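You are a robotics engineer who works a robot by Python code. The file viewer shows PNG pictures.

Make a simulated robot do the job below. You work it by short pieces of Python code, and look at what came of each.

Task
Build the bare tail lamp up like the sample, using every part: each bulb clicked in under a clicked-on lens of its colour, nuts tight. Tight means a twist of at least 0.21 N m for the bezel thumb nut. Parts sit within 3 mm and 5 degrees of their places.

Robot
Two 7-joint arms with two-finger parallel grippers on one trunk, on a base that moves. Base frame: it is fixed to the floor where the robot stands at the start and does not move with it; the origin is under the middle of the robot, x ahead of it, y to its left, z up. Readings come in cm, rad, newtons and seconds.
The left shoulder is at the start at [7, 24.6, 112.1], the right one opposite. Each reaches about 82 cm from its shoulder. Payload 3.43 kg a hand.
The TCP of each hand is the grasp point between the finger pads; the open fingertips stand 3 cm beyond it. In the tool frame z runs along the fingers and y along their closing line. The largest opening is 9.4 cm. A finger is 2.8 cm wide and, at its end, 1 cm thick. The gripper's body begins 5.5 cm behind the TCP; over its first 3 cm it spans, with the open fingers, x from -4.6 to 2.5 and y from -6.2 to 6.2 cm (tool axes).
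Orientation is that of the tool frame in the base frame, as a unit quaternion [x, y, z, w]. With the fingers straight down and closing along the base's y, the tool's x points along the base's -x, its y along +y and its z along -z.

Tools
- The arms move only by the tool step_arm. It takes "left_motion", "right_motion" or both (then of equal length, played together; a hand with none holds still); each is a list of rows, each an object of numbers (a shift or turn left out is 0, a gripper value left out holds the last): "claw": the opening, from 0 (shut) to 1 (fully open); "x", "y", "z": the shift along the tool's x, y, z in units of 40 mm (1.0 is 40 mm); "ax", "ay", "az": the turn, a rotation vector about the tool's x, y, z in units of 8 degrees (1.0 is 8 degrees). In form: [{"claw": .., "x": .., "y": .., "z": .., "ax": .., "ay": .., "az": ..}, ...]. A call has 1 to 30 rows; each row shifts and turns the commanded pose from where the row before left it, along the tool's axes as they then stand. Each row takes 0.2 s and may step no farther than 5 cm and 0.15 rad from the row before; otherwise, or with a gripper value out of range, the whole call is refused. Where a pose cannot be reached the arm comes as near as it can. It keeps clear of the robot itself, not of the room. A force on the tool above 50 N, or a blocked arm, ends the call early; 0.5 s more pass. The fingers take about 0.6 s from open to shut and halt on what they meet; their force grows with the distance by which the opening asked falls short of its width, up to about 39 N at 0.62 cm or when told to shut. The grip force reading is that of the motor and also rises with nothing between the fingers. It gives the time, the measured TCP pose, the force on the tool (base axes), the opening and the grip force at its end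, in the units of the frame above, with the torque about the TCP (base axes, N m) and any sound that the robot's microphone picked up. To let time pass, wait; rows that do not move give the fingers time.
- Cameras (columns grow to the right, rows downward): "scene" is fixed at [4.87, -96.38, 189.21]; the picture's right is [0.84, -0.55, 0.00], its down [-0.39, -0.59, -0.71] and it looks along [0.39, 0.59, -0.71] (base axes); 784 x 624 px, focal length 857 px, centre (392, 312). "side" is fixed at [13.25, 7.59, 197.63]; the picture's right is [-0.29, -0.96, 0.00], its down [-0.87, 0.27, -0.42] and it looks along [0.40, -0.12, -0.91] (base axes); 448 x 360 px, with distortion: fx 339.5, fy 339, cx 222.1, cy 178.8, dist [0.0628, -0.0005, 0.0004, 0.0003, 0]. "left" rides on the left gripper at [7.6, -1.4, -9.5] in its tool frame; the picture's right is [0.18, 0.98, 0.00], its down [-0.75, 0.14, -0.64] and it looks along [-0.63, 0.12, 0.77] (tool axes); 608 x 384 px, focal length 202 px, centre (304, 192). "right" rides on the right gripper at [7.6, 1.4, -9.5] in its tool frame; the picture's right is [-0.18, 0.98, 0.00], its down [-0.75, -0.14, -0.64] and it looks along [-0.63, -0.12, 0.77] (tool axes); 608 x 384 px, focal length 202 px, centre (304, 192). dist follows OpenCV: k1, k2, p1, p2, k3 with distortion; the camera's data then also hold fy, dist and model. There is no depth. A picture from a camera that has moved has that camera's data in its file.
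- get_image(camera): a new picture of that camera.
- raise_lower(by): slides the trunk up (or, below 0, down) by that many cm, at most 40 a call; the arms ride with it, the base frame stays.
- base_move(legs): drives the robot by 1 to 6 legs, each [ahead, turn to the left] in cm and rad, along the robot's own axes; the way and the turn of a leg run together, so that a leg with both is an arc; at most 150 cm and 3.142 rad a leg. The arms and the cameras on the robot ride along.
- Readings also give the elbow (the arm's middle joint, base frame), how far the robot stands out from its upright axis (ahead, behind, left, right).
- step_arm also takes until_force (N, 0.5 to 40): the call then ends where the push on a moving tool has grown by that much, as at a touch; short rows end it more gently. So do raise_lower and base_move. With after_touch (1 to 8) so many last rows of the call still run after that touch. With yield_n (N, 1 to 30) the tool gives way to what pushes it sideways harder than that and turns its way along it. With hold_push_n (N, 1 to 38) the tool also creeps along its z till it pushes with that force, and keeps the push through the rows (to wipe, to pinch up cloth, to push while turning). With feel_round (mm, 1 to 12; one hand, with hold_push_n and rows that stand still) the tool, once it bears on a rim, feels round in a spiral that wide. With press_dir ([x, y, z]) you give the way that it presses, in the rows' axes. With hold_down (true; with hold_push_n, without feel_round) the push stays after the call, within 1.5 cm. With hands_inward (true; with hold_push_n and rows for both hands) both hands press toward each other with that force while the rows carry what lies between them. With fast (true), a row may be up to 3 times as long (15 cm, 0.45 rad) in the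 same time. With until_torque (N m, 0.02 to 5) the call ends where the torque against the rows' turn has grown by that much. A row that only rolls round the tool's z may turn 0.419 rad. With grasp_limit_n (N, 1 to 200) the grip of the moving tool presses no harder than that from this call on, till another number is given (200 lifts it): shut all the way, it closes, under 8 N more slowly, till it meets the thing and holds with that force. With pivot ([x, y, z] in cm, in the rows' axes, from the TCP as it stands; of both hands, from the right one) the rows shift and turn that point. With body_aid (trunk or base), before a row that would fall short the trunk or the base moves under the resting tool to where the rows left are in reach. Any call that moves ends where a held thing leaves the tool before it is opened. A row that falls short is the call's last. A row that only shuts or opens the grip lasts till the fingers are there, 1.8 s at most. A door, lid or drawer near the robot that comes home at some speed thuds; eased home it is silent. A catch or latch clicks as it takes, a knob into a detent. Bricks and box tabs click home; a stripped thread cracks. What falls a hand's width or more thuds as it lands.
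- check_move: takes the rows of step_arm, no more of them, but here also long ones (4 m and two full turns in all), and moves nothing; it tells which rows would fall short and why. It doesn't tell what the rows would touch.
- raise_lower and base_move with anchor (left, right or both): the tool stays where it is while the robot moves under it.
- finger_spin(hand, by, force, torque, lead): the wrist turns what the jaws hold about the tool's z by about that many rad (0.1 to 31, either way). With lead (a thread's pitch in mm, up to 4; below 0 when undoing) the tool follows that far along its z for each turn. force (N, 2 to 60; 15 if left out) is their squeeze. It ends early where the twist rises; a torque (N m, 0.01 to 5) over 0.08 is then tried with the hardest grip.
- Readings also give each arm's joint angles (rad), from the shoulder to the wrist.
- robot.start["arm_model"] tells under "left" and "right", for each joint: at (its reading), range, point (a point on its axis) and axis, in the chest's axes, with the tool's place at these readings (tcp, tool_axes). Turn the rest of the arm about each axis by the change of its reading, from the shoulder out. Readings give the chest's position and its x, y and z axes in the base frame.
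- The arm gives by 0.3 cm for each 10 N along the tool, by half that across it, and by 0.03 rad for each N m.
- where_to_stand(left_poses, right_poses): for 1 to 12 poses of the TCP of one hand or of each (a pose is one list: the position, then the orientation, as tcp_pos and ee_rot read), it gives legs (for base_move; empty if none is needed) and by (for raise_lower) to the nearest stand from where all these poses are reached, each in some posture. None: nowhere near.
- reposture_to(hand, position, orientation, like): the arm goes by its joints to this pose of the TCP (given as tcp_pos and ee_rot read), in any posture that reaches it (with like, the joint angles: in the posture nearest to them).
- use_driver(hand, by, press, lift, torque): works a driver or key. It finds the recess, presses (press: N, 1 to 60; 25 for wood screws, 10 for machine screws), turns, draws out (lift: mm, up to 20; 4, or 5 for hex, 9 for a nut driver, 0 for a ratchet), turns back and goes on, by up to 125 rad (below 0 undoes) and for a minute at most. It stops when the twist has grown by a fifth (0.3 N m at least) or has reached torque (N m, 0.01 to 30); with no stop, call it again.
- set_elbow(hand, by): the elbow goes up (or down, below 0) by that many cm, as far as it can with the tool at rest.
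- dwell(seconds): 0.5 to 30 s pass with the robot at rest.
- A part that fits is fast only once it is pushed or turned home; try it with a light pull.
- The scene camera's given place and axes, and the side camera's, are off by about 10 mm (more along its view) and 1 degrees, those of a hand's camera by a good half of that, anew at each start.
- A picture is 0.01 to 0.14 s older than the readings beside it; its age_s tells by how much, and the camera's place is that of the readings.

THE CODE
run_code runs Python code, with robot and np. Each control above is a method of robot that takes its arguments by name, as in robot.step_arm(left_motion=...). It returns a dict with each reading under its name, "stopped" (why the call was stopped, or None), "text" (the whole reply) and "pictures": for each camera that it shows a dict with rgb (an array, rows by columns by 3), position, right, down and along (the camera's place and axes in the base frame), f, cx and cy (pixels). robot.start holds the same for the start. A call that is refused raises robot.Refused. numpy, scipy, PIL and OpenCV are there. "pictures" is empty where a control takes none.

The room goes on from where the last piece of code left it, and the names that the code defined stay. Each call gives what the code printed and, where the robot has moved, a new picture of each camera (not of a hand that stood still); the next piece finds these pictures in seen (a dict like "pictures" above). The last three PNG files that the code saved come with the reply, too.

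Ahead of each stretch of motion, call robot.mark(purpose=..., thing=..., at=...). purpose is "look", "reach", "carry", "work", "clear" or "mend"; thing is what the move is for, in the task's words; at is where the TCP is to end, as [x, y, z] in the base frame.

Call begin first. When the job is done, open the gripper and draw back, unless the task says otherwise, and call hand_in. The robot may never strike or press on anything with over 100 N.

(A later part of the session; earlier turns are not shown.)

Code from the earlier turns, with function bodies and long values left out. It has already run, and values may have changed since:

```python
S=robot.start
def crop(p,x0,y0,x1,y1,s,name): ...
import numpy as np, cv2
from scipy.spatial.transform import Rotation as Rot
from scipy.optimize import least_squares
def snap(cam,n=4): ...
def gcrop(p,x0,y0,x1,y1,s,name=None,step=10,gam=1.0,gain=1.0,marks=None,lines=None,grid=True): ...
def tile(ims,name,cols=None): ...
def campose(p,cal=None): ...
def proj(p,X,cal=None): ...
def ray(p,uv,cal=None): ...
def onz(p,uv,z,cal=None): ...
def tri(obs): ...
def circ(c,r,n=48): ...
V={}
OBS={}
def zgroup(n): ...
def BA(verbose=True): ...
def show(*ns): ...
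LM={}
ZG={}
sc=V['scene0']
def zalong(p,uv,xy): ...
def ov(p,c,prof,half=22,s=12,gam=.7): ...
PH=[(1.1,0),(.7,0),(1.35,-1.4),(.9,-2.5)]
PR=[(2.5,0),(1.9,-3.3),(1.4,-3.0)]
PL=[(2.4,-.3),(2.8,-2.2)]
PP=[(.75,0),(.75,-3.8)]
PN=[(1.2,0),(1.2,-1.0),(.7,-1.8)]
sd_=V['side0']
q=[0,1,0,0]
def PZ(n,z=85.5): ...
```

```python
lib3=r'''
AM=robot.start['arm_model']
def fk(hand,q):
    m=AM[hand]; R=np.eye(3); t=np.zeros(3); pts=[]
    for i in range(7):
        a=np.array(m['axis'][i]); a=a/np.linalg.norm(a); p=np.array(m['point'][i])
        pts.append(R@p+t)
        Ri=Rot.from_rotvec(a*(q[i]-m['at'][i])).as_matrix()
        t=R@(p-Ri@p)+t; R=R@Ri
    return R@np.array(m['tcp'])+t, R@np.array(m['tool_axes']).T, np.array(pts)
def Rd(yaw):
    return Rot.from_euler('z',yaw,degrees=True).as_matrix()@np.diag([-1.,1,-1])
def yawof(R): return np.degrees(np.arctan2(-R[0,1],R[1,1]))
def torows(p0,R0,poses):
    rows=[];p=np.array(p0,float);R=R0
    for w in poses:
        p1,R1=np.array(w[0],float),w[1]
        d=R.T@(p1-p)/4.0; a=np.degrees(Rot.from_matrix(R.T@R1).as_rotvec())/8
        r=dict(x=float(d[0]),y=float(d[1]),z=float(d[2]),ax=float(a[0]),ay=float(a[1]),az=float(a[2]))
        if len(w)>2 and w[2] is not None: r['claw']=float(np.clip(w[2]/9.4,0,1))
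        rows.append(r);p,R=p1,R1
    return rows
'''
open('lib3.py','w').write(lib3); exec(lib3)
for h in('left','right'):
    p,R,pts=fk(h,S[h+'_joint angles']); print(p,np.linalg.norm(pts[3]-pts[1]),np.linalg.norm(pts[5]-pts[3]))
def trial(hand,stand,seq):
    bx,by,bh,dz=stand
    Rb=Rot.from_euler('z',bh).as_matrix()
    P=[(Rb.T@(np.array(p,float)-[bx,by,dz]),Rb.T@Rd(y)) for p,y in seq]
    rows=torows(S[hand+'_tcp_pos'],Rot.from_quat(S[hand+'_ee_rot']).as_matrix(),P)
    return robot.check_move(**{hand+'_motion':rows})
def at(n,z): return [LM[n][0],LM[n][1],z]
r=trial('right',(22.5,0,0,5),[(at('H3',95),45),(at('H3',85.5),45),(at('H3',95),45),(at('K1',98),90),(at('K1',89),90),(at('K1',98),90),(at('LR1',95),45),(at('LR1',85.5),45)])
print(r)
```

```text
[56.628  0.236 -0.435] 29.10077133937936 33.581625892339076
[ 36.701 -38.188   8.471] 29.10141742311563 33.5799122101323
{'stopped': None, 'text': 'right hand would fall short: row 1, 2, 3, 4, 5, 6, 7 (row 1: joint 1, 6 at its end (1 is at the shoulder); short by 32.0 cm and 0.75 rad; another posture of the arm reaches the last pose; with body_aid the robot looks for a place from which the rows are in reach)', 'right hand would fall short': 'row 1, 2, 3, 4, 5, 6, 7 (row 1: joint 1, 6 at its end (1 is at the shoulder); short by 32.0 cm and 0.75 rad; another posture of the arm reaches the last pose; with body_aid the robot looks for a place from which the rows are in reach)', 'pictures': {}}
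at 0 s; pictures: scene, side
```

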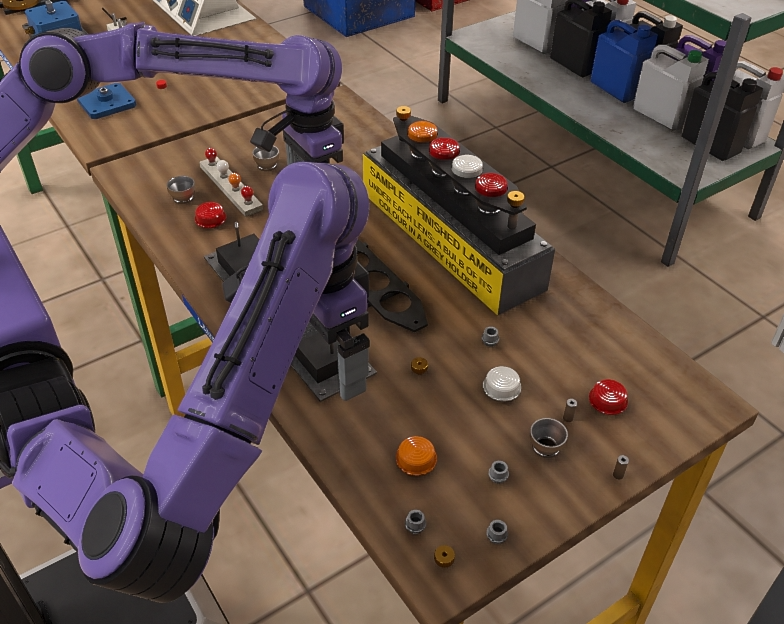

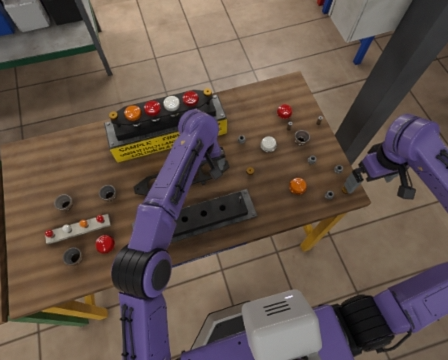

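```python
lib4=r'''
def _rot(a,t): return Rot.from_rotvec(a*t).as_matrix()
def _pk1(w,u,v):
    u=u-w*(w@u); v=v-w*(w@v); return np.arctan2(w@np.cross(u,v),u@v)
def _pk2(w1,w2,u,v):
    c=w1@w2; al=(c*(w2@u)-w1@v)/(c*c-1); be=(c*(w1@v)-w2@u)/(c*c-1); n=np.cross(w1,w2)
    g=(u@u-al*al-be*be-2*al*be*c)/(n@n)
    if g<0: return []
    o=[]
    for s in(1,-1):
        z=al*w1+be*w2+s*np.sqrt(g)*n; o.append((_pk1(w1,z,v),_pk1(w2,u,z)))
    return o
def iks(hand,p,R,j3s=np.linspace(-2.55,2.55,35)):
    m=AM[hand]; A=np.array(m['axis']); A/=np.linalg.norm(A,axis=1)[:,None]; Pt=np.array(m['point']); at0=np.array(m['at']); rg=np.array(m['range'])
    Sh=Pt[1];W0=Pt[5];E=Pt[3]; T0=np.array(m['tool_axes']).T
    W=np.array(p)-R[:,2]*np.linalg.norm(np.array(m['tcp'])-W0); d=np.linalg.norm(W-Sh)
    ts=np.linspace(rg[3,0],rg[3,1],60)
    if 'dtab' not in m: m['dtab']=np.array([np.linalg.norm(_rot(A[3],t-at0[3])@(W0-E)+E-Sh) for t in ts])
    ds=m['dtab']; k=int(np.argmax(ds))
    if d>ds[k] or d<ds[-1]: return np.zeros((0,7))
    j4=np.interp(-d,-ds[k:],ts[k:]); R4=_rot(A[3],j4-at0[3]); u4=R4@(W0-E)+E-Sh
    out=[]; mid=rg.mean(1)
    for j3 in j3s:
        R3=_rot(A[2],j3-at0[2]); u=R3@u4
        for t1,t2 in _pk2(A[0],A[1],u,(W-Sh)*np.linalg.norm(u)/d):
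            Rs=_rot(A[0],t1)@_rot(A[1],t2)@R3@R4; Rw=Rs.T@R@T0.T
            for t5,t6 in _pk2(A[4],A[5],A[6],Rw@A[6]):
                R7=(_rot(A[4],t5)@_rot(A[5],t6)).T@Rw; t7=_pk1(A[6],T0[:,0],R7@T0[:,0])
                q=np.array([t1+at0[0],t2+at0[1],j3,j4,t5+at0[4],t6+at0[5],t7+at0[6]])
                q=(q-mid+np.pi)%(2*np.pi)-np.pi+mid
                out.append(q)
    return np.array(out).reshape(-1,7)
def margin(hand,Q):
    rg=np.array(AM[hand]['range']); M=np.minimum(Q-rg[:,0],rg[:,1]-Q); return M
def best(hand,stand,p,yaw,n=1,br=None):
    bx,by,bh,dz=stand; Rb=Rot.from_euler('z',bh).as_matrix()
    Q=iks(hand,Rb.T@(np.array(p,float)-[bx,by,112.14+dz]),Rb.T@Rd(yaw))
    Q=Q[Q[:,5]<0]
    if br is not None: Q=Q[(Q[:,1]>np.pi/2)==br]
    if len(Q)==0: return None,None
    M=margin(hand,Q)[:,:6].min(1); i=np.argmax(M); return M[i],Q[i]
'''
open('lib4.py','w').write(lib4); exec(lib4)
for stand in [(22.5,0,0,0),(22.5,0,0,12),(22.5,0,0.2,10)]:
  print(stand)
  for n,z,y in [('H3',85.5,0),('H3',97,0),('LO',85.5,0),('H1',85.5,0),('P2',85.5,0),('LR1',85.5,0),('K1',89,0),('K1',99,0),('K4',89,0),('SLt',92,0),('SLt',100,0)]:
    s=''
    for br in (False,True):
        m,q=best('right',stand,at(n,z),y,br=br)
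        s+=' | '+('none' if m is None else '%.2f %s E%s'%(m,q.round(1),fk('right',q)[2][3].round(0)))
    print(n,z,s)
```

```text
(22.5, 0, 0, 0)
H3 85.5  | 0.04 [-0.9  0.7 -2.2  2.5 -1.2 -2.3  0.9] E[ -9. -44. -15.] | 0.04 [ 2.2  2.5  0.9  2.5 -1.2 -2.3  0.9] E[ -9. -44. -14.]
H3 97  | 0.01 [-1.   0.9 -1.8  2.5 -0.5 -2.6  1.3] E[ -7. -49.  -9.] | 0.01 [ 2.1  2.3  1.3  2.5 -0.5 -2.6  1.3] E[ -7. -49.  -9.]
LO 85.5  | 0.04 [-1.   1.3 -2.4  2.5 -1.3 -1.8  1.3] E[  3. -53.  -5.] | 0.04 [ 2.5  2.1  0.5  2.5 -1.3 -2.1  1.3] E[  2. -51. -12.]
H1 85.5  | 0.99 [ 1.9  0.6  0.9  1.5 -0.9 -1.3  1.1] E[ 31. -39.   6.] | -0.05 [-1.2  2.6 -2.4  1.5 -0.8 -1.2  1. ] E[ 32. -37.   9.]
P2 85.5  | 1.09 [ 1.8  1.1  0.9  1.1 -0.8 -1.5  0.4] E[ 23. -49.   2.] | 0.00 [-1.1  2.2 -2.6  1.1 -0.7 -1.3  0.3] E[ 24. -48.   5.]
LR1 85.5  | 0.82 [ 1.9  0.5  0.3  0.9 -0.1 -1.3  0.2] E[ 33. -37.   6.] | -0.16 [-1.3  2.6 -2.6  0.9 -0.4 -1.4  0.4] E[ 32. -39.   4.]
K1 89  | 0.19 [ 2.6 -0.   0.8  2.3 -0.6 -0.6  1.5] E[ 23. -22.  24.] | -0.11 [-1.3  2.7 -1.9  2.3 -1.1 -1.4  2.2] E[ 33. -36.   7.]
K1 99  | 0.20 [ 2.7  0.3  0.9  2.3 -0.4 -1.   1.5] E[ 20. -30.  26.] | -0.03 [-1.   2.6 -1.8  2.3 -0.7 -1.6  2.1] E[ 30. -37.  13.]
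K4 89  | 0.23 [ 1.5 -0.2  1.5  1.7 -1.1 -1.8  2.4] E[ 35. -17.  -2.] | -0.74 [-1.9  3.3 -1.5  1.7 -1.1 -2.1  2.5] E[ 34. -17.  -8.]
SLt 92  | 0.01 [ 1.6 -0.4  1.5  1.4 -0.9 -1.8  2.3] E[ 33. -11.   1.] | -0.97 [-1.7  3.5 -1.5  1.4 -1.1 -2.1  2.5] E[ 32. -11.  -4.]
SLt 100  | 0.02 [ 2.  -0.4  1.5  1.4 -0.6 -1.7  2.2] E[ 31. -11.  10.] | -0.96 [-1.4  3.5 -1.5  1.4 -0.8 -2.   2.4] E[ 32. -11.   5.]
(22.5, 0, 0, 12)
H3 85.5  | 0.25 [ 2.1  0.2 -0.6  2.3  2.1 -0.5 -2.3] E[ 33. -32.  11.] | 0.25 [ 1.8  2.1  0.8  2.3 -1.7 -1.4  0.7] E[ -5. -51.  -4.]
H3 97  | 0.05 [-0.9  0.7 -2.2  2.5 -1.3 -2.2  0.9] E[ -9. -44. -14.] | 0.05 [ 2.2  2.5  0.9  2.5 -1.3 -2.2  0.9] E[ -9. -45. -13.]
LO 85.5  | 0.25 [ 2.1  0.  -0.3  2.3  2.1 -0.3 -2.2] E[ 33. -27.  13.] | 0.25 [ 2.6  1.7 -0.1  2.3 -1.7 -1.3  1.2] E[  8. -53.  -4.]
H1 85.5  | 1.04 [ 1.2  0.6  1.5  1.3 -1.4 -1.5  1.2] E[ 30. -40.  -8.] | -0.22 [-1.4  2.8 -2.6  1.3 -0.8 -0.9  0.9] E[ 35. -33.   3.]
P2 85.5  | 0.86 [ 1.7  0.5 -0.1  0.9  0.4 -1.  -0.3] E[ 32. -39.   1.] | -0.35 [-1.5  2.9  2.6  0.9  1.  -1.1 -0.6] E[ 35. -34.  -1.]
LR1 85.5  | 0.46 [ 1.4  0.1 -0.9  0.5  1.4 -1.3 -0.1] E[ 35. -29.  -7.] | -0.53 [-1.7  3.   2.6  0.5  1.1 -1.3 -0.1] E[ 35. -30.  -6.]
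K1 89  | 0.33 [ 2.   0.1  0.8  2.2 -1.4 -0.9  2.2] E[ 35. -26.   9.] | -0.27 [-1.4  2.8 -2.2  2.2 -1.5 -1.1  2.2] E[ 35. -31.   4.]
K1 99  | 0.20 [ 2.5 -0.   0.8  2.3 -0.8 -0.6  1.7] E[ 26. -23.  22.] | -0.17 [-1.1  2.7 -2.1  2.3 -1.2 -1.2  2.1] E[ 33. -34.  10.]
K4 89  | 0.25 [ 1.  -0.2  1.5  1.5 -1.5 -1.9  2.3] E[ 31. -17. -15.] | -0.76 [-1.9  3.3 -1.8  1.5 -1.4 -1.7  2.3] E[ 33. -17. -10.]
SLt 92  | 0.02 [ 1.1 -0.4  1.5  1.3 -1.4 -1.9  2.3] E[ 30. -11. -11.] | -0.96 [-2.   3.5 -1.6  1.3 -1.4 -1.9  2.3] E[ 30. -11. -11.]
SLt 100  | 0.01 [ 1.5 -0.4  1.5  1.4 -1.1 -1.8  2.3] E[ 32. -11.  -3.] | -0.96 [-1.9  3.5 -1.5  1.4 -1.2 -2.1  2.4] E[ 31. -11.  -8.]
(22.5, 0, 0.2, 10)
H3 85.5  | 0.17 [-0.8  0.  -2.2  2.3 -1.7 -2.2  0.4] E[-13. -28. -21.] | 0.17 [ 1.3  2.3  1.   2.3 -1.7 -1.   0.6] E[-11. -47.   4.]
H3 97  | none | none
LO 85.5  | 0.10 [ 2.  -0.1 -0.6  2.4  2.2 -0.8 -1.9] E[ 34. -23.   9.] | 0.10 [ 2.   2.3  0.6  2.4 -1.7 -1.7  1. ] E[ -8. -47.  -9.]
H1 85.5  | 0.89 [ 2.   0.5  0.3  1.6 -0.8 -0.7  0.9] E[ 31. -39.   9.] | -0.10 [-1.3  2.4 -2.6  1.6 -1.1 -1.   1.1] E[ 29. -44.   5.]
P2 85.5  | 1.14 [ 1.8  1.3  0.8  1.2 -0.9 -1.2  0.2] E[ 16. -52.  -1.] | -0.13 [-1.3  2.6  2.6  1.2  0.9 -0.9 -0.7] E[ 31. -41.   4.]
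LR1 85.5  | 0.97 [ 1.8  0.6  0.   1.   0.  -0.9  0. ] E[ 31. -41.   3.] | -0.27 [-1.4  2.2 -2.6  1.  -0.6 -1.1  0.3] E[ 26. -46.   0.]
K1 89  | 0.14 [ 2.2  0.2  0.6  2.4 -1.5 -0.7  2.3] E[ 32. -28.  14.] | -0.14 [-1.2  2.7 -2.4  2.4 -1.5 -1.   2.4] E[ 33. -35.   8.]
K1 99  | 0.02 [ 2.8 -0.   0.6  2.5 -0.5 -0.4  1.4] E[ 20. -23.  26.] | 0.02 [-1.1  2.5 -2.1  2.5 -1.2 -1.4  2.3] E[ 29. -41.   9.]
K4 89  | 0.46 [ 1.1  0.1  1.5  1.7 -1.4 -1.9  2.5] E[ 33. -23. -12.] | -0.61 [-1.6  3.2 -1.9  1.7 -1.3 -1.4  2.4] E[ 36. -21.  -2.]
SLt 92  | 0.25 [ 1.3 -0.2  1.5  1.5 -1.3 -1.9  2.5] E[ 34. -17.  -9.] | -0.73 [-1.9  3.3 -1.6  1.5 -1.3 -1.8  2.5] E[ 34. -17.  -9.]
SLt 100  | 0.25 [ 1.5 -0.2  1.5  1.6 -1.  -1.8  2.5] E[ 35. -17.  -1.] | -0.73 [-1.8  3.3 -1.5  1.6 -1.1 -2.1  2.6] E[ 34. -17.  -6.]
at 0 s; pictures: none, as the robot has not moved
```

```python
import time
def bestm(hand,stand,p,j3s=np.linspace(-.6,1.8,7)):
    bx,by,bh,dz=stand; Rb=Rot.from_euler('z',bh).as_matrix()
    Q=iks(hand,Rb.T@(np.array(p,float)-[bx,by,112.14+dz]),Rb.T@Rd(0),j3s)
    Q=Q[(Q[:,5]<0)&(Q[:,1]<np.pi/2)]
    if len(Q)==0: return -1
    M=margin(hand,Q)[:,:6]; M[:,3]=np.minimum(M[:,3]*1.5,Q[:,3]-.3)
    return M.min(1).max()
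RP=[('H3',85.5),('H3',92),('LO',92),('N2',92),('H1',85.5),('P2',85.5),('LR1',85.3),('K1',89),('K1',97),('SRt',100),('K4',89),('SLt',92),('SLt',100)]
LP=[('R3',86),('R4',93),('LR2',93),('B1',94),('K1',91),('K1',98),('K4',98)]
print([n+str(z) for n,z in RP+LP])
t0=time.time()
for st in [(15,0,0,6),(15,0,0,12),(15,0,.1,10),(15,0,.2,10),(15,0,.26,8),(18,-3,.2,10),(20,0,.1,12),(20,0,.1,6),(21,-3,.1,13),(18,-6,.25,10),(16,-6,.35,10),(14,-8,.45,10)]:
    print(st,np.array([bestm('right',st,at(n,z)) for n,z in RP]).round(2),np.array([bestm('left',st,at(n,z)) for n,z in LP]).round(2))
print(time.time()-t0)
```

```text
['H385.5', 'H392', 'LO92', 'N292', 'H185.5', 'P285.5', 'LR185.3', 'K189', 'K197', 'SRt100', 'K489', 'SLt92', 'SLt100', 'R386', 'R493', 'LR293', 'B194', 'K191', 'K198', 'K498']
(15, 0, 0, 6) [ 0.47  0.29  0.43 -1.    0.68 -1.   -1.    0.68  0.6   0.43  0.23 -0.    0.  ] [0.87 0.33 0.04 0.88 0.64 0.64 0.3 ]
(15, 0, 0, 12) [ 0.41  0.45  0.54 -1.    0.52 -1.   -1.    0.81  0.65  0.45  0.22 -0.02 -0.  ] [0.75 0.63 0.4  0.95 0.63 0.64 0.34]
(15, 0, 0.1, 10) [ 0.5  -1.    0.06 -1.    0.78 -1.   -1.    0.62  0.49  0.29  0.36  0.13  0.14] [0.64 0.36 0.59 1.06 0.51 0.51 0.46]
(15, 0, 0.2, 10) [-1.   -1.    0.29 -1.    0.93  0.31 -1.    0.49  0.35  0.15  0.48  0.27  0.28] [0.43 0.9  0.72 1.17 0.39 0.39 0.61]
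(15, 0, 0.26, 8) [-1.   -1.   -1.   -1.    1.05  0.47 -1.    0.36  0.25  0.06  0.57  0.35  0.36] [0.32 0.95 0.78 1.17 0.32 0.32 0.68]
(18, -3, 0.2, 10) [-1.   -1.    0.09 -1.    1.09  0.72  0.37  0.47  0.33  0.09  0.37  0.15  0.16] [0.58 0.86 0.63 1.09 0.51 0.51 0.4 ]
(20, 0, 0.1, 12) [-1.   -1.    0.04 -1.    1.04  0.56  0.1   0.47  0.3   0.07  0.35  0.13  0.13] [0.91 0.45 0.38 0.8  0.53 0.52 0.22]
(20, 0, 0.1, 6) [-1.   -1.    0.07 -1.    1.15  0.71  0.4   0.33  0.24  0.04  0.35  0.13  0.13] [1.03 0.41 0.17 0.72 0.52 0.52 0.18]
(21, -3, 0.1, 13) [ 0.31 -1.   -0.13 -1.    1.06  0.72  0.36  0.56  0.38  0.12  0.24  0.01  0.01] [0.85 0.65 0.32 0.82 0.64 0.63 0.14]
(18, -6, 0.25, 10) [-1.   -1.   -0.05 -1.    1.13  0.87  0.55  0.52  0.38  0.12  0.33  0.1   0.11] [0.29 1.04 0.77 1.17 0.56 0.55 0.45]
(16, -6, 0.35, 10) [-1.   -1.    0.02 -1.    1.15  0.83  0.53  0.46  0.32  0.07  0.47  0.25  0.26] [-1.    1.17  1.02  1.17  0.42  0.42  0.71]
(14, -8, 0.45, 10) [-1.   -1.   -1.   -1.    1.15  0.84  0.54  0.48  0.33  0.08  0.55  0.33  0.35] [-1.    1.1   1.18  0.88  0.33  0.34  0.93]
2.4820268154144287
at 0 s; pictures: none, as the robot has not moved
```

```python
j3f=np.linspace(-.2,1.8,11)
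print([n+str(z) for n,z in RP+LP])
for st in [(12,0,0,5),(10,0,.1,0),(10,0,.1,5),(10,0,.1,10),(9,0,.15,5),(11,0,.08,8),(11,0,.05,8),(8,0,.2,5)]:
    print(st,np.array([bestm('right',st,at(n,z),j3f) for n,z in RP]).round(2),np.array([bestm('left',st,at(n,z),j3f) for n,z in LP]).round(2))
st=(10,0,.1,5)
for n,z in [('N2',85),('N2',92),('H3',92),('H4',92),('K1',90),('K4',90),('SLt',92),('H1',86)]:
    bx,by,bh,dz=st; Rb=Rot.from_euler('z',bh).as_matrix()
    Q=iks('right',Rb.T@(np.array(at(n,z))-[bx,by,112.14+dz]),Rb.T@Rd(0),np.linspace(-.9,1.5,9)); Q=Q[(Q[:,5]<0)&(Q[:,1]<1.57)]
    print(n,z); 
    for q in Q: print('   ',q.round(2),fk('right',q)[2][3].round(0))
```

```text
['H385.5', 'H392', 'LO92', 'N292', 'H185.5', 'P285.5', 'LR185.3', 'K189', 'K197', 'SRt100', 'K489', 'SLt92', 'SLt100', 'R386', 'R493', 'LR293', 'B194', 'K191', 'K198', 'K498']
(12, 0, 0, 5) [-1.   -1.    0.59 -1.    0.4  -1.   -1.    0.82  0.75  0.59  0.24 -0.01 -0.01] [ 0.69 -1.    0.57  1.05  0.65  0.65  0.46]
(10, 0, 0.1, 0) [-1.   -1.    0.04 -1.    0.55 -1.   -1.    0.72  0.72  0.58  0.37  0.13  0.13] [0.39 0.97 0.79 1.09 0.5  0.5  0.74]
(10, 0, 0.1, 5) [-1.   -1.    0.58 -1.    0.46 -1.   -1.    0.77  0.7   0.55  0.37  0.13  0.13] [0.27 0.99 0.81 1.2  0.5  0.5  0.73]
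(10, 0, 0.1, 10) [-1.   -1.    0.65 -1.    0.29 -1.   -1.    0.86  0.73  0.55  0.35  0.11  0.13] [-1.    1.05  0.87  1.28  0.49  0.5   0.75]
(9, 0, 0.15, 5) [-1.   -1.   -1.   -1.    0.48 -1.   -1.    0.75  0.68  0.53  0.43  0.2   0.2 ] [-1.    1.11  0.94  1.21  0.42  0.42  0.86]
(11, 0, 0.08, 8) [-1.   -1.    0.58 -1.    0.44 -1.   -1.    0.8   0.7   0.52  0.34  0.1   0.11] [0.37 0.94 0.76 1.26 0.53 0.54 0.64]
(11, 0, 0.05, 8) [-1.   -1.    0.62 -1.    0.34 -1.   -1.    0.84  0.74  0.57  0.29  0.05  0.06] [0.44 0.26 0.72 1.22 0.57 0.58 0.6 ]
(8, 0, 0.2, 5) [-1.   -1.   -1.   -1.    0.5  -1.   -1.    0.72  0.66  0.51  0.5   0.27  0.28] [-1.    1.21  1.08  1.09  0.33  0.34  0.97]
N2 85
    [ 1.98  0.08 -0.9   1.95  1.6  -0.93 -1.45] [ 34. -29.  10.]
    [ 3.31  1.14 -0.9   1.95 -1.1  -0.92  0.39] [  7. -52.  10.]
N2 92
    [ 2.34  0.14 -0.9   2.02  1.12 -0.81 -1.24] [ 29. -31.  18.]
    [ 3.45  0.99 -0.9   2.02 -0.93 -1.06  0.36] [  5. -50.  14.]
H3 92
    [ 2.21 -0.18 -0.9   2.19  1.5  -0.96 -1.3 ] [ 31. -22.  16.]
    [ 3.58  1.07 -0.9   2.19 -1.08 -1.17  0.67] [  4. -51.  12.]
H4 92
    [ 2.13  0.09 -0.9   1.72  1.24 -1.03 -1.  ] [ 32. -29.  14.]
    [ 3.78  1.43 -0.9   1.72 -1.04 -1.55  0.59] [  7. -54.   3.]
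    [ 2.51  0.49 -0.6   1.72  0.23 -0.76 -0.48] [ 24. -40.  19.]
    [ 3.4   1.35 -0.6   1.72 -0.99 -1.44  0.53] [  8. -53.   5.]
K1 90
    [ 1.99 -1.52 -0.9   2.01  2.13 -1.59  0.08] [11.  4. -0.]
    [ 2.28 -1.5  -0.6   2.01  2.1  -1.57  0.07] [11.  4.  1.]
    [ 2.55 -1.44 -0.3   2.01  2.03 -1.5   0.04] [12.  4.  2.]
    [ 2.71 -1.16  0.    2.01  1.72 -1.19 -0.05] [14.  2.  9.]
    [ 3.11 -1.98  0.    2.01  2.68 -2.11  0.42] [ 10.   2. -12.]
    [ 2.55 -0.39  0.3   2.01  0.44 -0.54  0.44] [ 24. -13.  20.]
    [ 3.27 -1.7   0.3   2.01  2.31 -1.77  0.17] [10.  4. -4.]
    [ 2.28  0.18  0.6   2.01 -0.79 -0.79  1.48] [ 30. -28.  17.]
    [ 3.54 -1.64  0.6   2.01  2.24 -1.7   0.13] [11.  4. -3.]
    [ 1.99  0.48  0.9   2.01 -1.07 -1.18  1.78] [ 32. -36.   9.]
    [ 3.82 -1.62  0.9   2.01  2.21 -1.67  0.12] [11.  4. -2.]
    [ 1.7   0.62  1.2   2.01 -1.17 -1.5   1.91] [ 32. -39.   2.]
    [-2.17 -1.61  1.2   2.01  2.19 -1.65  0.11] [11.  4. -1.]
    [ 1.41  0.67  1.5   2.01 -1.21 -1.77  2.  ] [ 31. -40.  -4.]
    [-1.87 -1.61  1.5   2.01  2.17 -1.63  0.1 ] [11.  4. -1.]
K4 90
    [ 1.99 -1.52 -0.9   1.39  1.97 -1.58  0.71] [11.  4. -0.]
    [ 2.26 -1.5  -0.6   1.39  1.93 -1.55  0.71] [11.  4.  0.]
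    [ 2.5  -1.45 -0.3   1.39  1.84 -1.49  0.69] [12.  4.  2.]
    [ 2.62 -1.29  0.    1.39  1.56 -1.31  0.67] [14.  3.  6.]
    [ 3.21 -1.86  0.    1.39  2.49 -1.94  0.91] [11.  3. -8.]
    [ 2.5  -0.91  0.3   1.39  0.87 -1.    0.81] [19. -1. 12.]
    [ 3.34 -1.69  0.3   1.39  2.2  -1.74  0.79] [11.  4. -4.]
    [ 2.26 -0.53  0.6   1.39  0.   -0.92  1.28] [27. -8. 13.]
    [ 3.58 -1.64  0.6   1.39  2.11 -1.68  0.76] [11.  4. -2.]
    [ 1.98 -0.26  0.9   1.39 -0.61 -1.13  1.7 ] [ 33. -15.   9.]
    [ 3.85 -1.62  0.9   1.39  2.07 -1.65  0.74] [11.  4. -2.]
    [ 1.7  -0.1   1.2   1.39 -0.94 -1.45  1.94] [ 35. -19.   3.]
    [-2.15 -1.62  1.2   1.39  2.05 -1.63  0.73] [11.  4. -1.]
    [ 1.42 -0.03  1.5   1.39 -1.16 -1.78  2.09] [ 35. -21.  -5.]
    [-1.86 -1.61  1.5   1.39  2.02 -1.62  0.73] [11.  4. -1.]
SLt 92
    [ 1.95 -1.41 -0.9   1.08  1.86 -1.6   0.95] [14.  4.  1.]
    [ 2.17 -1.37 -0.6   1.08  1.74 -1.54  0.93] [14.  3.  2.]
    [ 2.34 -1.29 -0.3   1.08  1.55 -1.45  0.93] [15.  3.  4.]
    [ 2.4  -1.13  0.    1.08  1.21 -1.3   0.96] [17.  2.  7.]
    [ 3.54 -2.01  0.    1.08  2.89 -2.16  1.29] [ 15.   2. -10.]
    [ 2.34 -0.9   0.3   1.08  0.69 -1.16  1.1 ] [21. -1. 10.]
    [ 3.61 -1.85  0.3   1.08  2.53 -1.97  1.13] [14.  3. -7.]
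    [ 2.17 -0.66  0.6   1.08  0.09 -1.14  1.38] [26. -6. 10.]
    [ 3.78 -1.77  0.6   1.08  2.33 -1.86  1.06] [13.  3. -4.]
    [ 1.95 -0.46  0.9   1.08 -0.43 -1.28  1.67] [ 31. -10.   8.]
    [ 4.   -1.73  0.9   1.08  2.2  -1.79  1.02] [13.  4. -3.]
    [ 1.71 -0.33  1.2   1.08 -0.8  -1.51  1.88] [ 33. -13.   3.]
    [-2.05 -1.71  1.2   1.08  2.12 -1.75  1.  ] [13.  4. -2.]
    [ 1.46 -0.28  1.5   1.08 -1.08 -1.79  2.03] [ 34. -14.  -3.]
    [-1.8  -1.7   1.5   1.08  2.05 -1.71  0.98] [14.  4. -1.]
H1 86
    [ 1.62 -0.29 -0.9   0.77  1.43 -1.38  0.14] [ 35. -19.  -0.]
    [ 1.71 -0.2  -0.6   0.77  1.07 -1.28  0.18] [ 36. -20.   1.]
    [ 1.76 -0.09 -0.3   0.77  0.7  -1.21  0.26] [ 36. -23.   3.]
    [ 1.78  0.04  0.    0.77  0.31 -1.18  0.39] [ 36. -26.   3.]
    [ 1.76  0.17  0.3   0.77 -0.05 -1.21  0.53] [ 36. -29.   3.]
    [ 1.71  0.29  0.6   0.77 -0.37 -1.28  0.66] [ 35. -31.   1.]
    [ 1.62  0.37  0.9   0.77 -0.65 -1.38  0.76] [ 35. -33.  -0.]
    [ 1.51  0.43  1.2   0.77 -0.88 -1.5   0.85] [ 34. -34.  -3.]
    [ 1.4   0.45  1.5   0.77 -1.09 -1.62  0.91] [ 34. -35.  -5.]
at 0 s; pictures: none, as the robot has not moved
```

```python
def tr(hand,st,seq):
    try:
        r=trial(hand,st,seq); return r['text'][:330]
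    except robot.Refused as e: return 'REF '+str(e)
def pp(a,b,ya,yb,zg=85.5,zp=89.5):
    return [(at(a,92),ya),(at(a,zg),ya),(at(a,98),ya),(at(b,98),yb),(at(b,zp),yb),(at(b,98),yb)]
for st in [(11,0,.08,5),(12,0,0,5),(13,0,0,0),(13,0,0,10)]:
    print(st)
    for first in ['H1','H2','H3','H4']:
        print(' ',first,tr('right',st,[(at(first,92),0),(at(first,85.5),0)]))
    print(' seq',tr('right',st,pp('H1','K4',0,30)+pp('H2','K3',0,30)+pp('H4','K2',0,30)))
    print(' seq',tr('right',st,pp('H1','K1',0,30)+pp('H3','K2',0,30)+pp('N2','SRt',0,30,zp=93)))
```

```text
(11, 0, 0.08, 5)
  H1 every row is in reach
  H2 every row is in reach
  H3 right hand would fall short: row 1 (row 1: joint 1, 6 at its end (1 is at the shoulder); short by 26.2 cm and 0.052 rad; another posture of the arm reaches the last pose; with body_aid the robot looks for a place from which the rows are in reach)
  H4 every row is in reach
 seq REF row 16 goes too far
 seq every row is in reach
(12, 0, 0, 5)
  H1 every row is in reach
  H2 every row is in reach
  H3 every row is in reach
  H4 every row is in reach
 seq REF row 16 goes too far
 seq every row is in reach
(13, 0, 0, 0)
  H1 every row is in reach
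  H2 every row is in reach
  H3 every row is in reach
  H4 every row is in reach
 seq REF row 16 goes too far
 seq every row is in reach
(13, 0, 0, 10)
  H1 every row is in reach
  H2 every row is in reach
  H3 every row is in reach
  H4 every row is in reach
 seq REF row 16 goes too far
 seq every row is in reach
at 0 s; pictures: scene, side
```

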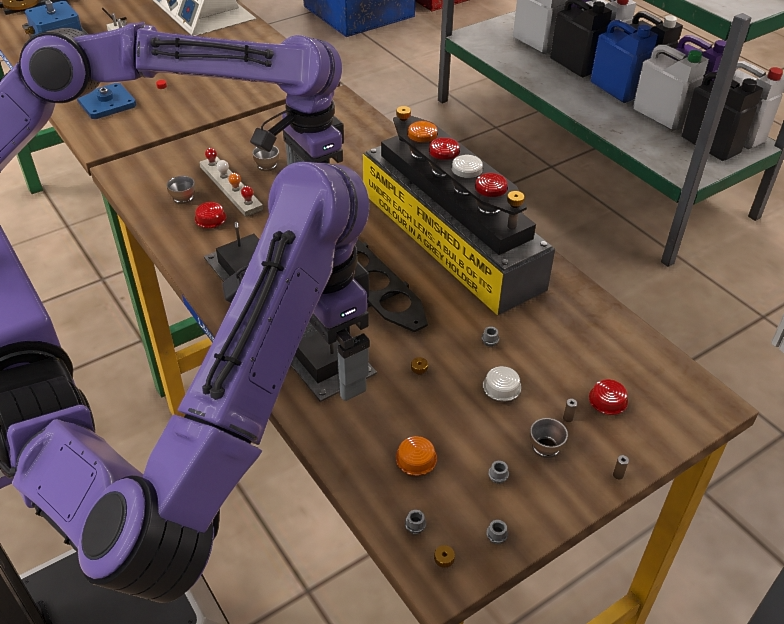

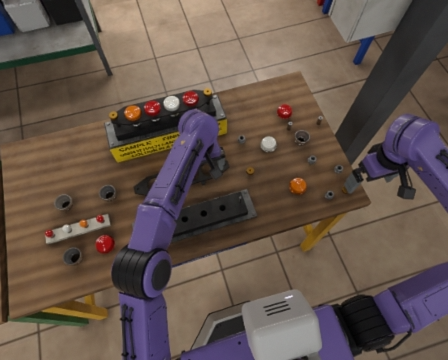

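```python
zc=[69,6.3,85]; LM['ZC']=np.array(zc); LM['KC']=(LM['K2']+LM['K3'])/2
for st in [(12,.5,.08,0),(12,.5,.08,6)]:
    print(st)
    print(' R',tr('right',st,pp('H2','K4',20,60)+pp('H4','K3',0,60)))
    print(' R',tr('right',st,pp('H2','K2',20,60)+pp('H3','K2',0,60)+pp('H1','K1',30,60)))
    print(' R',tr('right',st,pp('R1','K1',30,90)+pp('LO','K4',30,90)))
    print(' R',tr('right',st,pp('N1','SLt',30,90,zp=93)+pp('N2','SRt',0,60,zp=93)))
    print(' L',tr('left',st,pp('B1','K1',-60,-60,zg=87.5,zp=91)+pp('B4','K3',-60,-60,zg=87.5,zp=91)))
    print(' L',tr('left',st,pp('R3','K2',-30,-90)+pp('R4','K3',-30,-90)+pp('LR2','K3',-30,-90)))
    print(' L',tr('left',st,pp('ZC','KC',-90,-90)))
for st in [(21,1.2,.08,0),(21,1.2,.08,6)]:
    print(st)
    print(' R',tr('right',st,pp('LR1','K1',30,90)+pp('P2','SLt',30,90,zp=92)))
    print(' R',tr('right',st,pp('P1','SRt',30,90,zp=92)))
del LM['ZC'],LM['KC']
```

```text
(12, 0.5, 0.08, 0)
 R every row is in reach
 R every row is in reach
 R every row is in reach
 R every row is in reach
 L every row is in reach
 L every row is in reach
 L every row is in reach
(12, 0.5, 0.08, 6)
 R every row is in reach
 R every row is in reach
 R every row is in reach
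 R every row is in reach
 L every row is in reach
 L every row is in reach
 L every row is in reach
(21, 1.2, 0.08, 0)
 R every row is in reach
 R right hand would fall short: row 5 (row 5: joint 4 at its end (1 is at the shoulder); short by 2.1 cm and 0.0 rad; another posture of the arm reaches the last pose; with body_aid the robot looks for a place from which the rows are in reach)
(21, 1.2, 0.08, 6)
 R every row is in reach
 R right hand would fall short: row 6 (row 6: joint 4 at its end (1 is at the shoulder); short by 2.1 cm and 0.0 rad; the last pose is in reach with the trunk moved by -5.0 cm; with body_aid the robot looks for a place from which the rows are in reach)
at 0 s; pictures: scene, side
```

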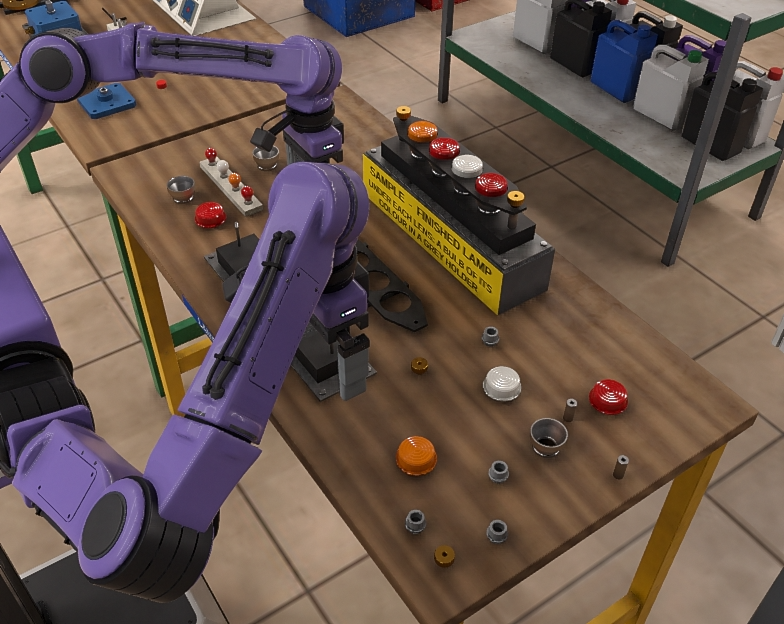

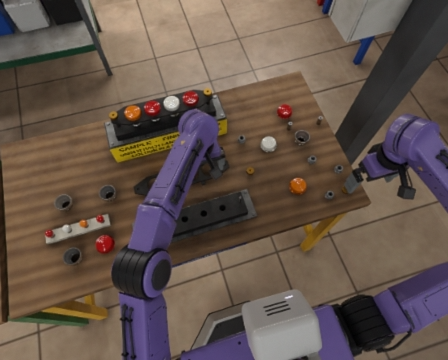

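```python
robot.mark(purpose='reach',thing='grey bulb holder',at=[61.6,-43.3,93])
r=robot.base_move(legs=[[12,0.08]]); print(r['text']); LAST=r
for c in ['left','right','scene','side']: V[c+'1']=snap(c,5)
for c in ['left','right']: print({k:v for k,v in V[c+'1'].items() if k!='rgb'})
```

```text
t: 1.1
left_tcp_pos: [69.36, 5.31, 111.44]
left_ee_rot: [-0.04, 0.999, -0.001, -0.003]
left_force: [0.7, -0.3, 0.6]
left_moment: [-0.01, 0.07, 0.0]
left_grip_width: 9.41
left_grip_force: 0.0
left_joint angles: [2.358, -0.136, 0.675, 0.939, 0.187, -1.799, 1.183]
left_elbow: [39.43, 21.76, 130.59]
right_tcp_pos: [52.64, -34.53, 120.41]
right_ee_rot: [-0.041, 0.999, -0.001, -0.002]
right_force: [0.4, 0.4, -0.4]
right_moment: [0.01, 0.09, -0.03]
right_grip_width: 9.39
right_grip_force: 0.1
right_joint angles: [2.96, 1.255, 0.829, 1.838, 0.239, -2.848, 1.845]
right_elbow: [27.53, -49.88, 122.59]
trunk travel left (down, up): [-70.1, 13.9]
robot x, y, heading: [12.7, 0.19, 0.083]
stands out: [63.0, 27.2, 30.9, 58.7]
chest position: [12.92, 0.62, 112.23]
chest axes: [[0.9968, 0.0802, -0.005], [-0.0802, 0.9968, -0.0005], [0.005, 0.0009, 1.0]]
{'position': array([ 61.84,   3.27, 120.92]), 'right': array([-0.262,  0.965, -0.002]), 'down': array([0.744, 0.203, 0.637]), 'along': array([ 0.615,  0.165, -0.771]), 'f': 201.7, 'cx': 304.0, 'cy': 192.0, 'age_s': 0.034, 'cam': 'left'}
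{'position': array([ 44.98, -33.78, 130.11]), 'right': array([ 0.104,  0.995, -0.001]), 'down': array([ 0.765, -0.079,  0.639]), 'along': array([ 0.635, -0.067, -0.769]), 'f': 201.7, 'cx': 304.0, 'cy': 192.0, 'age_s': 0.041, 'cam': 'right'}
at 1 s; pictures: scene, right, left, side
```

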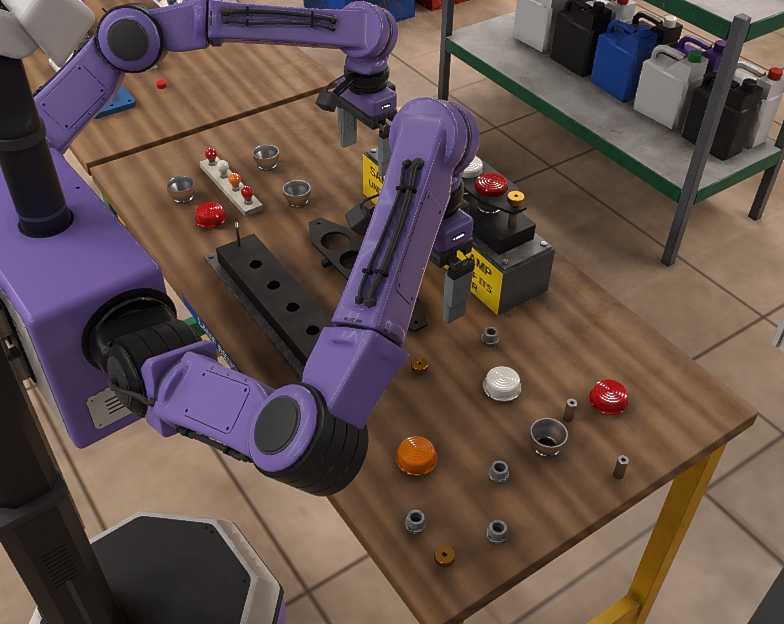

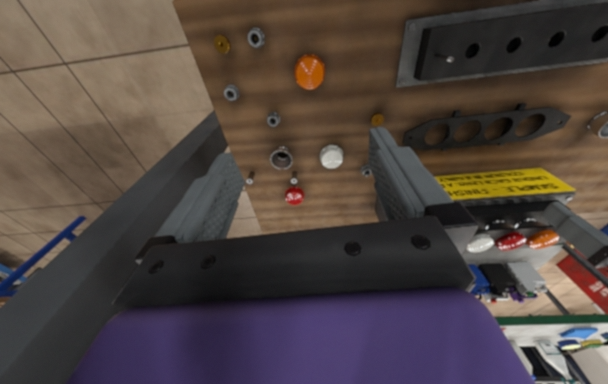

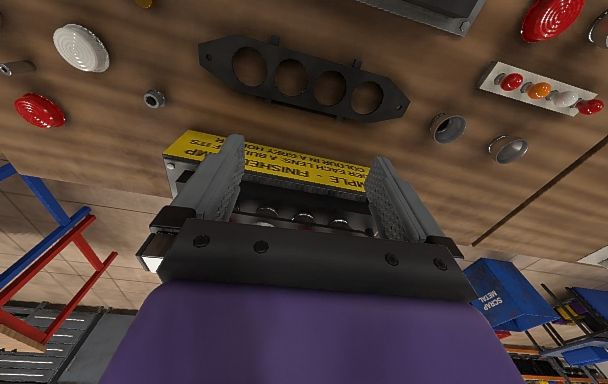

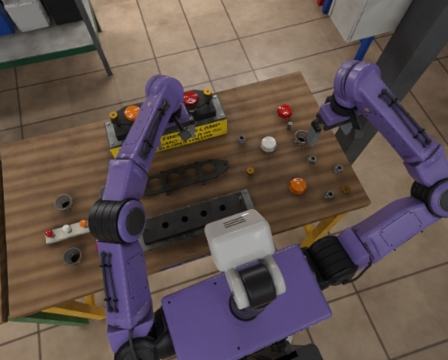

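```python
lib5=r'''
from scipy.ndimage import map_coordinates, gaussian_filter1d
def samp(p,X):
    uv=proj(p,X); im=p['rgb'].astype(np.float32)
    return np.stack([map_coordinates(im[...,k],[uv[...,1]-.5,uv[...,0]-.5],order=1,mode='nearest') for k in range(3)],-1),uv
def pxcm(p,c):
    C,R=campose(p); return p['f']/((np.asarray(c)-C)@R[:,2])
def edgefit(p,c,r,mode,win=None,ang=None,fixr=False,it=4,nA=72,chan=None):
    # mode: +1 brighter outside, -1 darker outside, 0 any colour edge, 2 bright ridge
    c=np.array(c,float); s=pxcm(p,c); win=win or max(2.2/s,.18)
    a=np.linspace(0,2*np.pi,nA,endpoint=False)
    if ang is not None: a=a[ang(a)]
    U=np.stack([np.cos(a),np.sin(a),0*a],-1)
    for k in range(it):
        w=win*(1 if k<it-2 else .7); t=np.linspace(-w-3/s,w+3/s,81); dt=t[1]-t[0]
        I,uv=samp(p,c+U[:,None,:]*(r+t)[None,:,None]); I=np.sqrt(np.maximum(I,0)+4) if mode in(1,-1) and False else I
        sg=.55/s/dt
        if chan is not None: I=(I@np.array(chan,float))[...,None]
        if mode==2: g=-gaussian_filter1d(I.mean(-1),sg*1.6,axis=1,order=2)
        else:
            d=gaussian_filter1d(I,sg,axis=1,order=1); g=np.linalg.norm(d,axis=-1) if mode==0 else mode*d.mean(-1)
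        g2=np.where(np.abs(t)<=w,g,-1e9); i=np.argmax(g2,1); j=np.arange(len(a)); i=np.clip(i,1,79)
        den=g[j,i-1]-2*g[j,i]+g[j,i+1]; off=np.where(den<0,.5*(g[j,i-1]-g[j,i+1])/np.minimum(den,-1e-9),0)
        H,W=p['rgb'].shape[:2]; u0=uv[j,i]
        ok=(np.abs(t[i])<w-dt)&(g[j,i]>.2*np.median(g[j,i]))&(np.abs(off)<1)&(u0[:,0]>1)&(u0[:,0]<W-1)&(u0[:,1]>1)&(u0[:,1]<H-1)
        if ok.sum()<8: return None
        E=(c+U*(r+t[i]+off*dt)[:,None])[ok]
        f=least_squares(lambda x:(np.linalg.norm(E[:,:2]-x[:2],axis=1)-(r if fixr else x[2]))*s,[c[0],c[1],r],loss='cauchy',f_scale=.3)
        c[:2]=f.x[:2]; r=r if fixr else f.x[2]
    return dict(c=c,r=r,uv=proj(p,c),E=E,rms=np.median(np.abs(f.fun))*1.48,n=ok.mean())
def rect(p,c,half,n=200,gam=.7,circs=(),pts=None,label=''):
    t=(np.arange(n)+.5)/n*2*half-half; c=np.asarray(c,float)
    X=c+np.stack([-t[:,None]+0*t[None,:],-t[None,:]+0*t[:,None],np.zeros((n,n))],-1)
    uv=proj(p,X).astype(np.float32)-.5
    im=cv2.remap(p['rgb'].astype(np.float32),uv[...,0],uv[...,1],cv2.INTER_CUBIC)
    im=(np.clip(im/255,0,1)**gam*255).astype(np.uint8).copy()
    def px(Q): return np.stack([(-(Q[...,1]-c[1])+half),(-(Q[...,0]-c[0])+half)],-1)/(2*half)*n-.5
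    for cc,r in circs:
        for q in px(circ(cc,r,40)):
            if 0<=q[0]<n-1 and 0<=q[1]<n-1: cv2.circle(im,(int(round(q[0])),int(round(q[1]))),1,(0,255,0),-1)
        q=px(np.asarray(cc)); cv2.drawMarker(im,(int(round(q[0])),int(round(q[1]))),(0,255,0),cv2.MARKER_CROSS,7,1)
    if pts is not None:
        for q in px(pts):
            if 0<=q[0]<n-1 and 0<=q[1]<n-1: im[int(round(q[1])),int(round(q[0]))]=(255,0,255)
    cv2.putText(im,label,(2,12),0,.42,(0,255,255),1)
    return im
def sphfit(p,c,r=1.17,chan=None):
    # outline of a bulb's globe, the neck side left out; gives the ray through its centre
    C,R=campose(p); c=np.array(c,float)
    for k in range(4):
        d=c-C; D=np.linalg.norm(d); d/=D; e1=np.array([0,0,1.])-d*d[2]; e1/=np.linalg.norm(e1); e2=np.cross(d,e1)
        a=np.linspace(-2.0,2.0,50); U=np.cos(a)[:,None]*e1+np.sin(a)[:,None]*e2; s=pxcm(p,c); w=max(2.2/s,.2)*(1 if k<2 else .7)
        t=np.linspace(-w-3/s,w+3/s,81); dt=t[1]-t[0]
        I,uv=samp(p,c+U[:,None,:]*(r+t)[None,:,None])
        g=np.linalg.norm(gaussian_filter1d(I,.55/s/dt,axis=1,order=1),axis=-1); i=np.argmax(np.where(np.abs(t)<=w,g,-1),1)
        E=np.stack([np.cos(a),np.sin(a)],-1)*(r+t[i])[:,None]
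        f=least_squares(lambda x:np.r_[(np.linalg.norm(E-x[:2],axis=1)-x[2])*s,(x[2]-1.17)*s*1.0],[0,0,r],loss='cauchy',f_scale=.3)
        P=c+E[:,:1]*e1+E[:,1:]*e2; c=c+f.x[0]*e1+f.x[1]*e2; r=f.x[2]
    return dict(c=c,r=r,uv=proj(p,c),E=P,rms=np.median(np.abs(f.fun))*1.48,n=1)
FEAT=dict(H=(.98,2),K=(1.1,1),R=(2.7,2),P=(.8,-1),N=(1.38,0),Z=(.3,1))
def coarse(p,c,r,mode,rng):
    s=pxcm(p,c); g=np.arange(-rng,rng+1e-6,max(.5/s,.03)); a=np.linspace(0,2*np.pi,32,endpoint=False); U=np.stack([np.cos(a),np.sin(a),0*a],-1)
    G=np.stack(list(np.meshgrid(g,g,indexing='ij'))+[np.zeros((len(g),len(g)))],-1)[:,:,None,:]+c
    e=max(1/s,.1); f=lambda rr:samp(p,G+U*rr)[0]
    if mode==2: e=max(1.5/s,.3); m=f(r).mean(-1); d=np.minimum(m-f(r-e).mean(-1),m-f(r+e).mean(-1))
    elif mode==0: d=np.linalg.norm(f(r+e)-f(r-e),axis=-1)
    else: d=mode*(f(r+e)-f(r-e)).mean(-1)
    sc=(np.sign(d)*np.sqrt(np.abs(d))).mean(-1); i=np.unravel_index(np.argmax(sc),sc.shape); return G[i][0].copy()
def measure(v,names,rng=.6,add=True,n=170):
    p=V[v]; T=[]
    for nm in names:
        c=LM[nm]
        try:
            if nm[0]=='B':
                f=sphfit(p,c); u=f['uv']; h=f['r']*pxcm(p,c)*2
                im=gcrop(p,u[0]-h,u[1]-h,u[0]+h,u[1]+h,n/(2*h+1),lines=[proj(p,f['E'])],marks=[u],grid=False,gam=.7)
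            else:
                r,mode=FEAT.get(nm,FEAT.get(nm[0])); c1=coarse(p,c,r,mode,rng); f=edgefit(p,c1,r,mode)
                im=rect(p,c,r*1.5+.5,n,circs=[(f['c'],f['r'])],label=v+' '+nm)
            T.append(im); print(v,nm,'d',(f['c']-c).round(2),'r %.2f rms %.2f n %.2f'%(f['r'],f['rms'],f['n']))
            if add: OBS.setdefault(v,{})[nm]=tuple(f['uv'])
        except Exception as e: print(v,nm,'failed',repr(e)[:60])
    return T
'''
open('lib5.py','w').write(lib5); exec(lib5)
T=measure('right1',['H2','H3','H4','K1','K2','K3','K4','R1','P1','P2','N2'],rng=.8)
T+=measure('left1',['H1','R2','R3','B1','B2','B3','B4','ZL','ZR','P1'],rng=.8)
T+=measure('scene1',['K2','K3','K4','R2','R3','R4','ZL'])
T+=measure('side1',['K1','K2','K3','K4'])
tile(T,'a.png',8)
```

```text
right1 H2 d [-0.07 -0.08  0.  ] r 0.96 rms 0.04 n 1.00
right1 H3 d [-0.2  -0.11  0.  ] r 0.99 rms 0.06 n 1.00
right1 H4 d [-0.12 -0.11  0.  ] r 1.00 rms 0.15 n 1.00
right1 K1 d [-0.08  0.04  0.  ] r 1.10 rms 0.10 n 1.00
right1 K2 d [-0.12  0.11  0.  ] r 1.09 rms 0.13 n 1.00
right1 K3 d [-0.12  0.16  0.  ] r 1.07 rms 0.12 n 1.00
right1 K4 d [-0.12  0.14  0.  ] r 1.08 rms 0.19 n 0.82
right1 R1 d [-0.01 -0.05  0.  ] r 2.72 rms 0.11 n 1.00
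right1 P1 d [-0.03 -0.05  0.  ] r 0.94 rms 0.16 n 1.00
right1 P2 d [ 0.02 -0.1   0.  ] r 0.94 rms 0.14 n 1.00
right1 N2 d [-0.1  -0.16  0.  ] r 1.44 rms 0.17 n 0.97
left1 H1 d [-0.21 -0.11  0.  ] r 1.00 rms 0.11 n 1.00
left1 R2 d [-0.1  -0.16  0.  ] r 2.72 rms 0.14 n 0.99
left1 R3 d [-0.06 -0.11  0.  ] r 2.76 rms 0.38 n 0.94
left1 B1 d [-0.25 -0.2  -0.18] r 1.23 rms 0.16 n 1.00
left1 B2 d [-0.25 -0.19 -0.2 ] r 1.23 rms 0.19 n 1.00
left1 B3 d [-0.25 -0.16 -0.19] r 1.24 rms 0.16 n 1.00
left1 B4 d [-0.19 -0.16 -0.22] r 1.19 rms 0.18 n 1.00
left1 ZL d [-0.45  0.07  0.  ] r 0.20 rms 0.12 n 0.92
left1 ZR d [-0.16 -0.48  0.  ] r 0.19 rms 0.17 n 0.89
left1 P1 d [-0.22 -0.1   0.  ] r 0.82 rms 0.25 n 0.68
scene1 K2 d [-0.01 -0.09  0.  ] r 1.14 rms 0.22 n 1.00
scene1 K3 d [ 0.02 -0.03  0.  ] r 1.16 rms 0.20 n 1.00
scene1 K4 d [ 0.02 -0.02  0.  ] r 1.14 rms 0.20 n 1.00
scene1 R2 d [0.07 0.   0.  ] r 2.72 rms 0.15 n 1.00
scene1 R3 d [0.07 0.14 0.  ] r 2.72 rms 0.24 n 0.99
scene1 R4 d [-0.03  0.22  0.  ] r 2.83 rms 0.25 n 0.76
scene1 ZL d [-0.06 -0.06  0.  ] r 0.44 rms 0.10 n 0.81
side1 K1 d [ 0.04 -0.06  0.  ] r 1.10 rms 0.14 n 1.00
side1 K2 d [ 0.02 -0.04  0.  ] r 1.10 rms 0.06 n 1.00
side1 K3 d [ 0.06 -0.04  0.  ] r 1.08 rms 0.06 n 1.00
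side1 K4 d [ 0.02 -0.01  0.  ] r 1.10 rms 0.05 n 1.00
at 1 s; pictures: a.png
```

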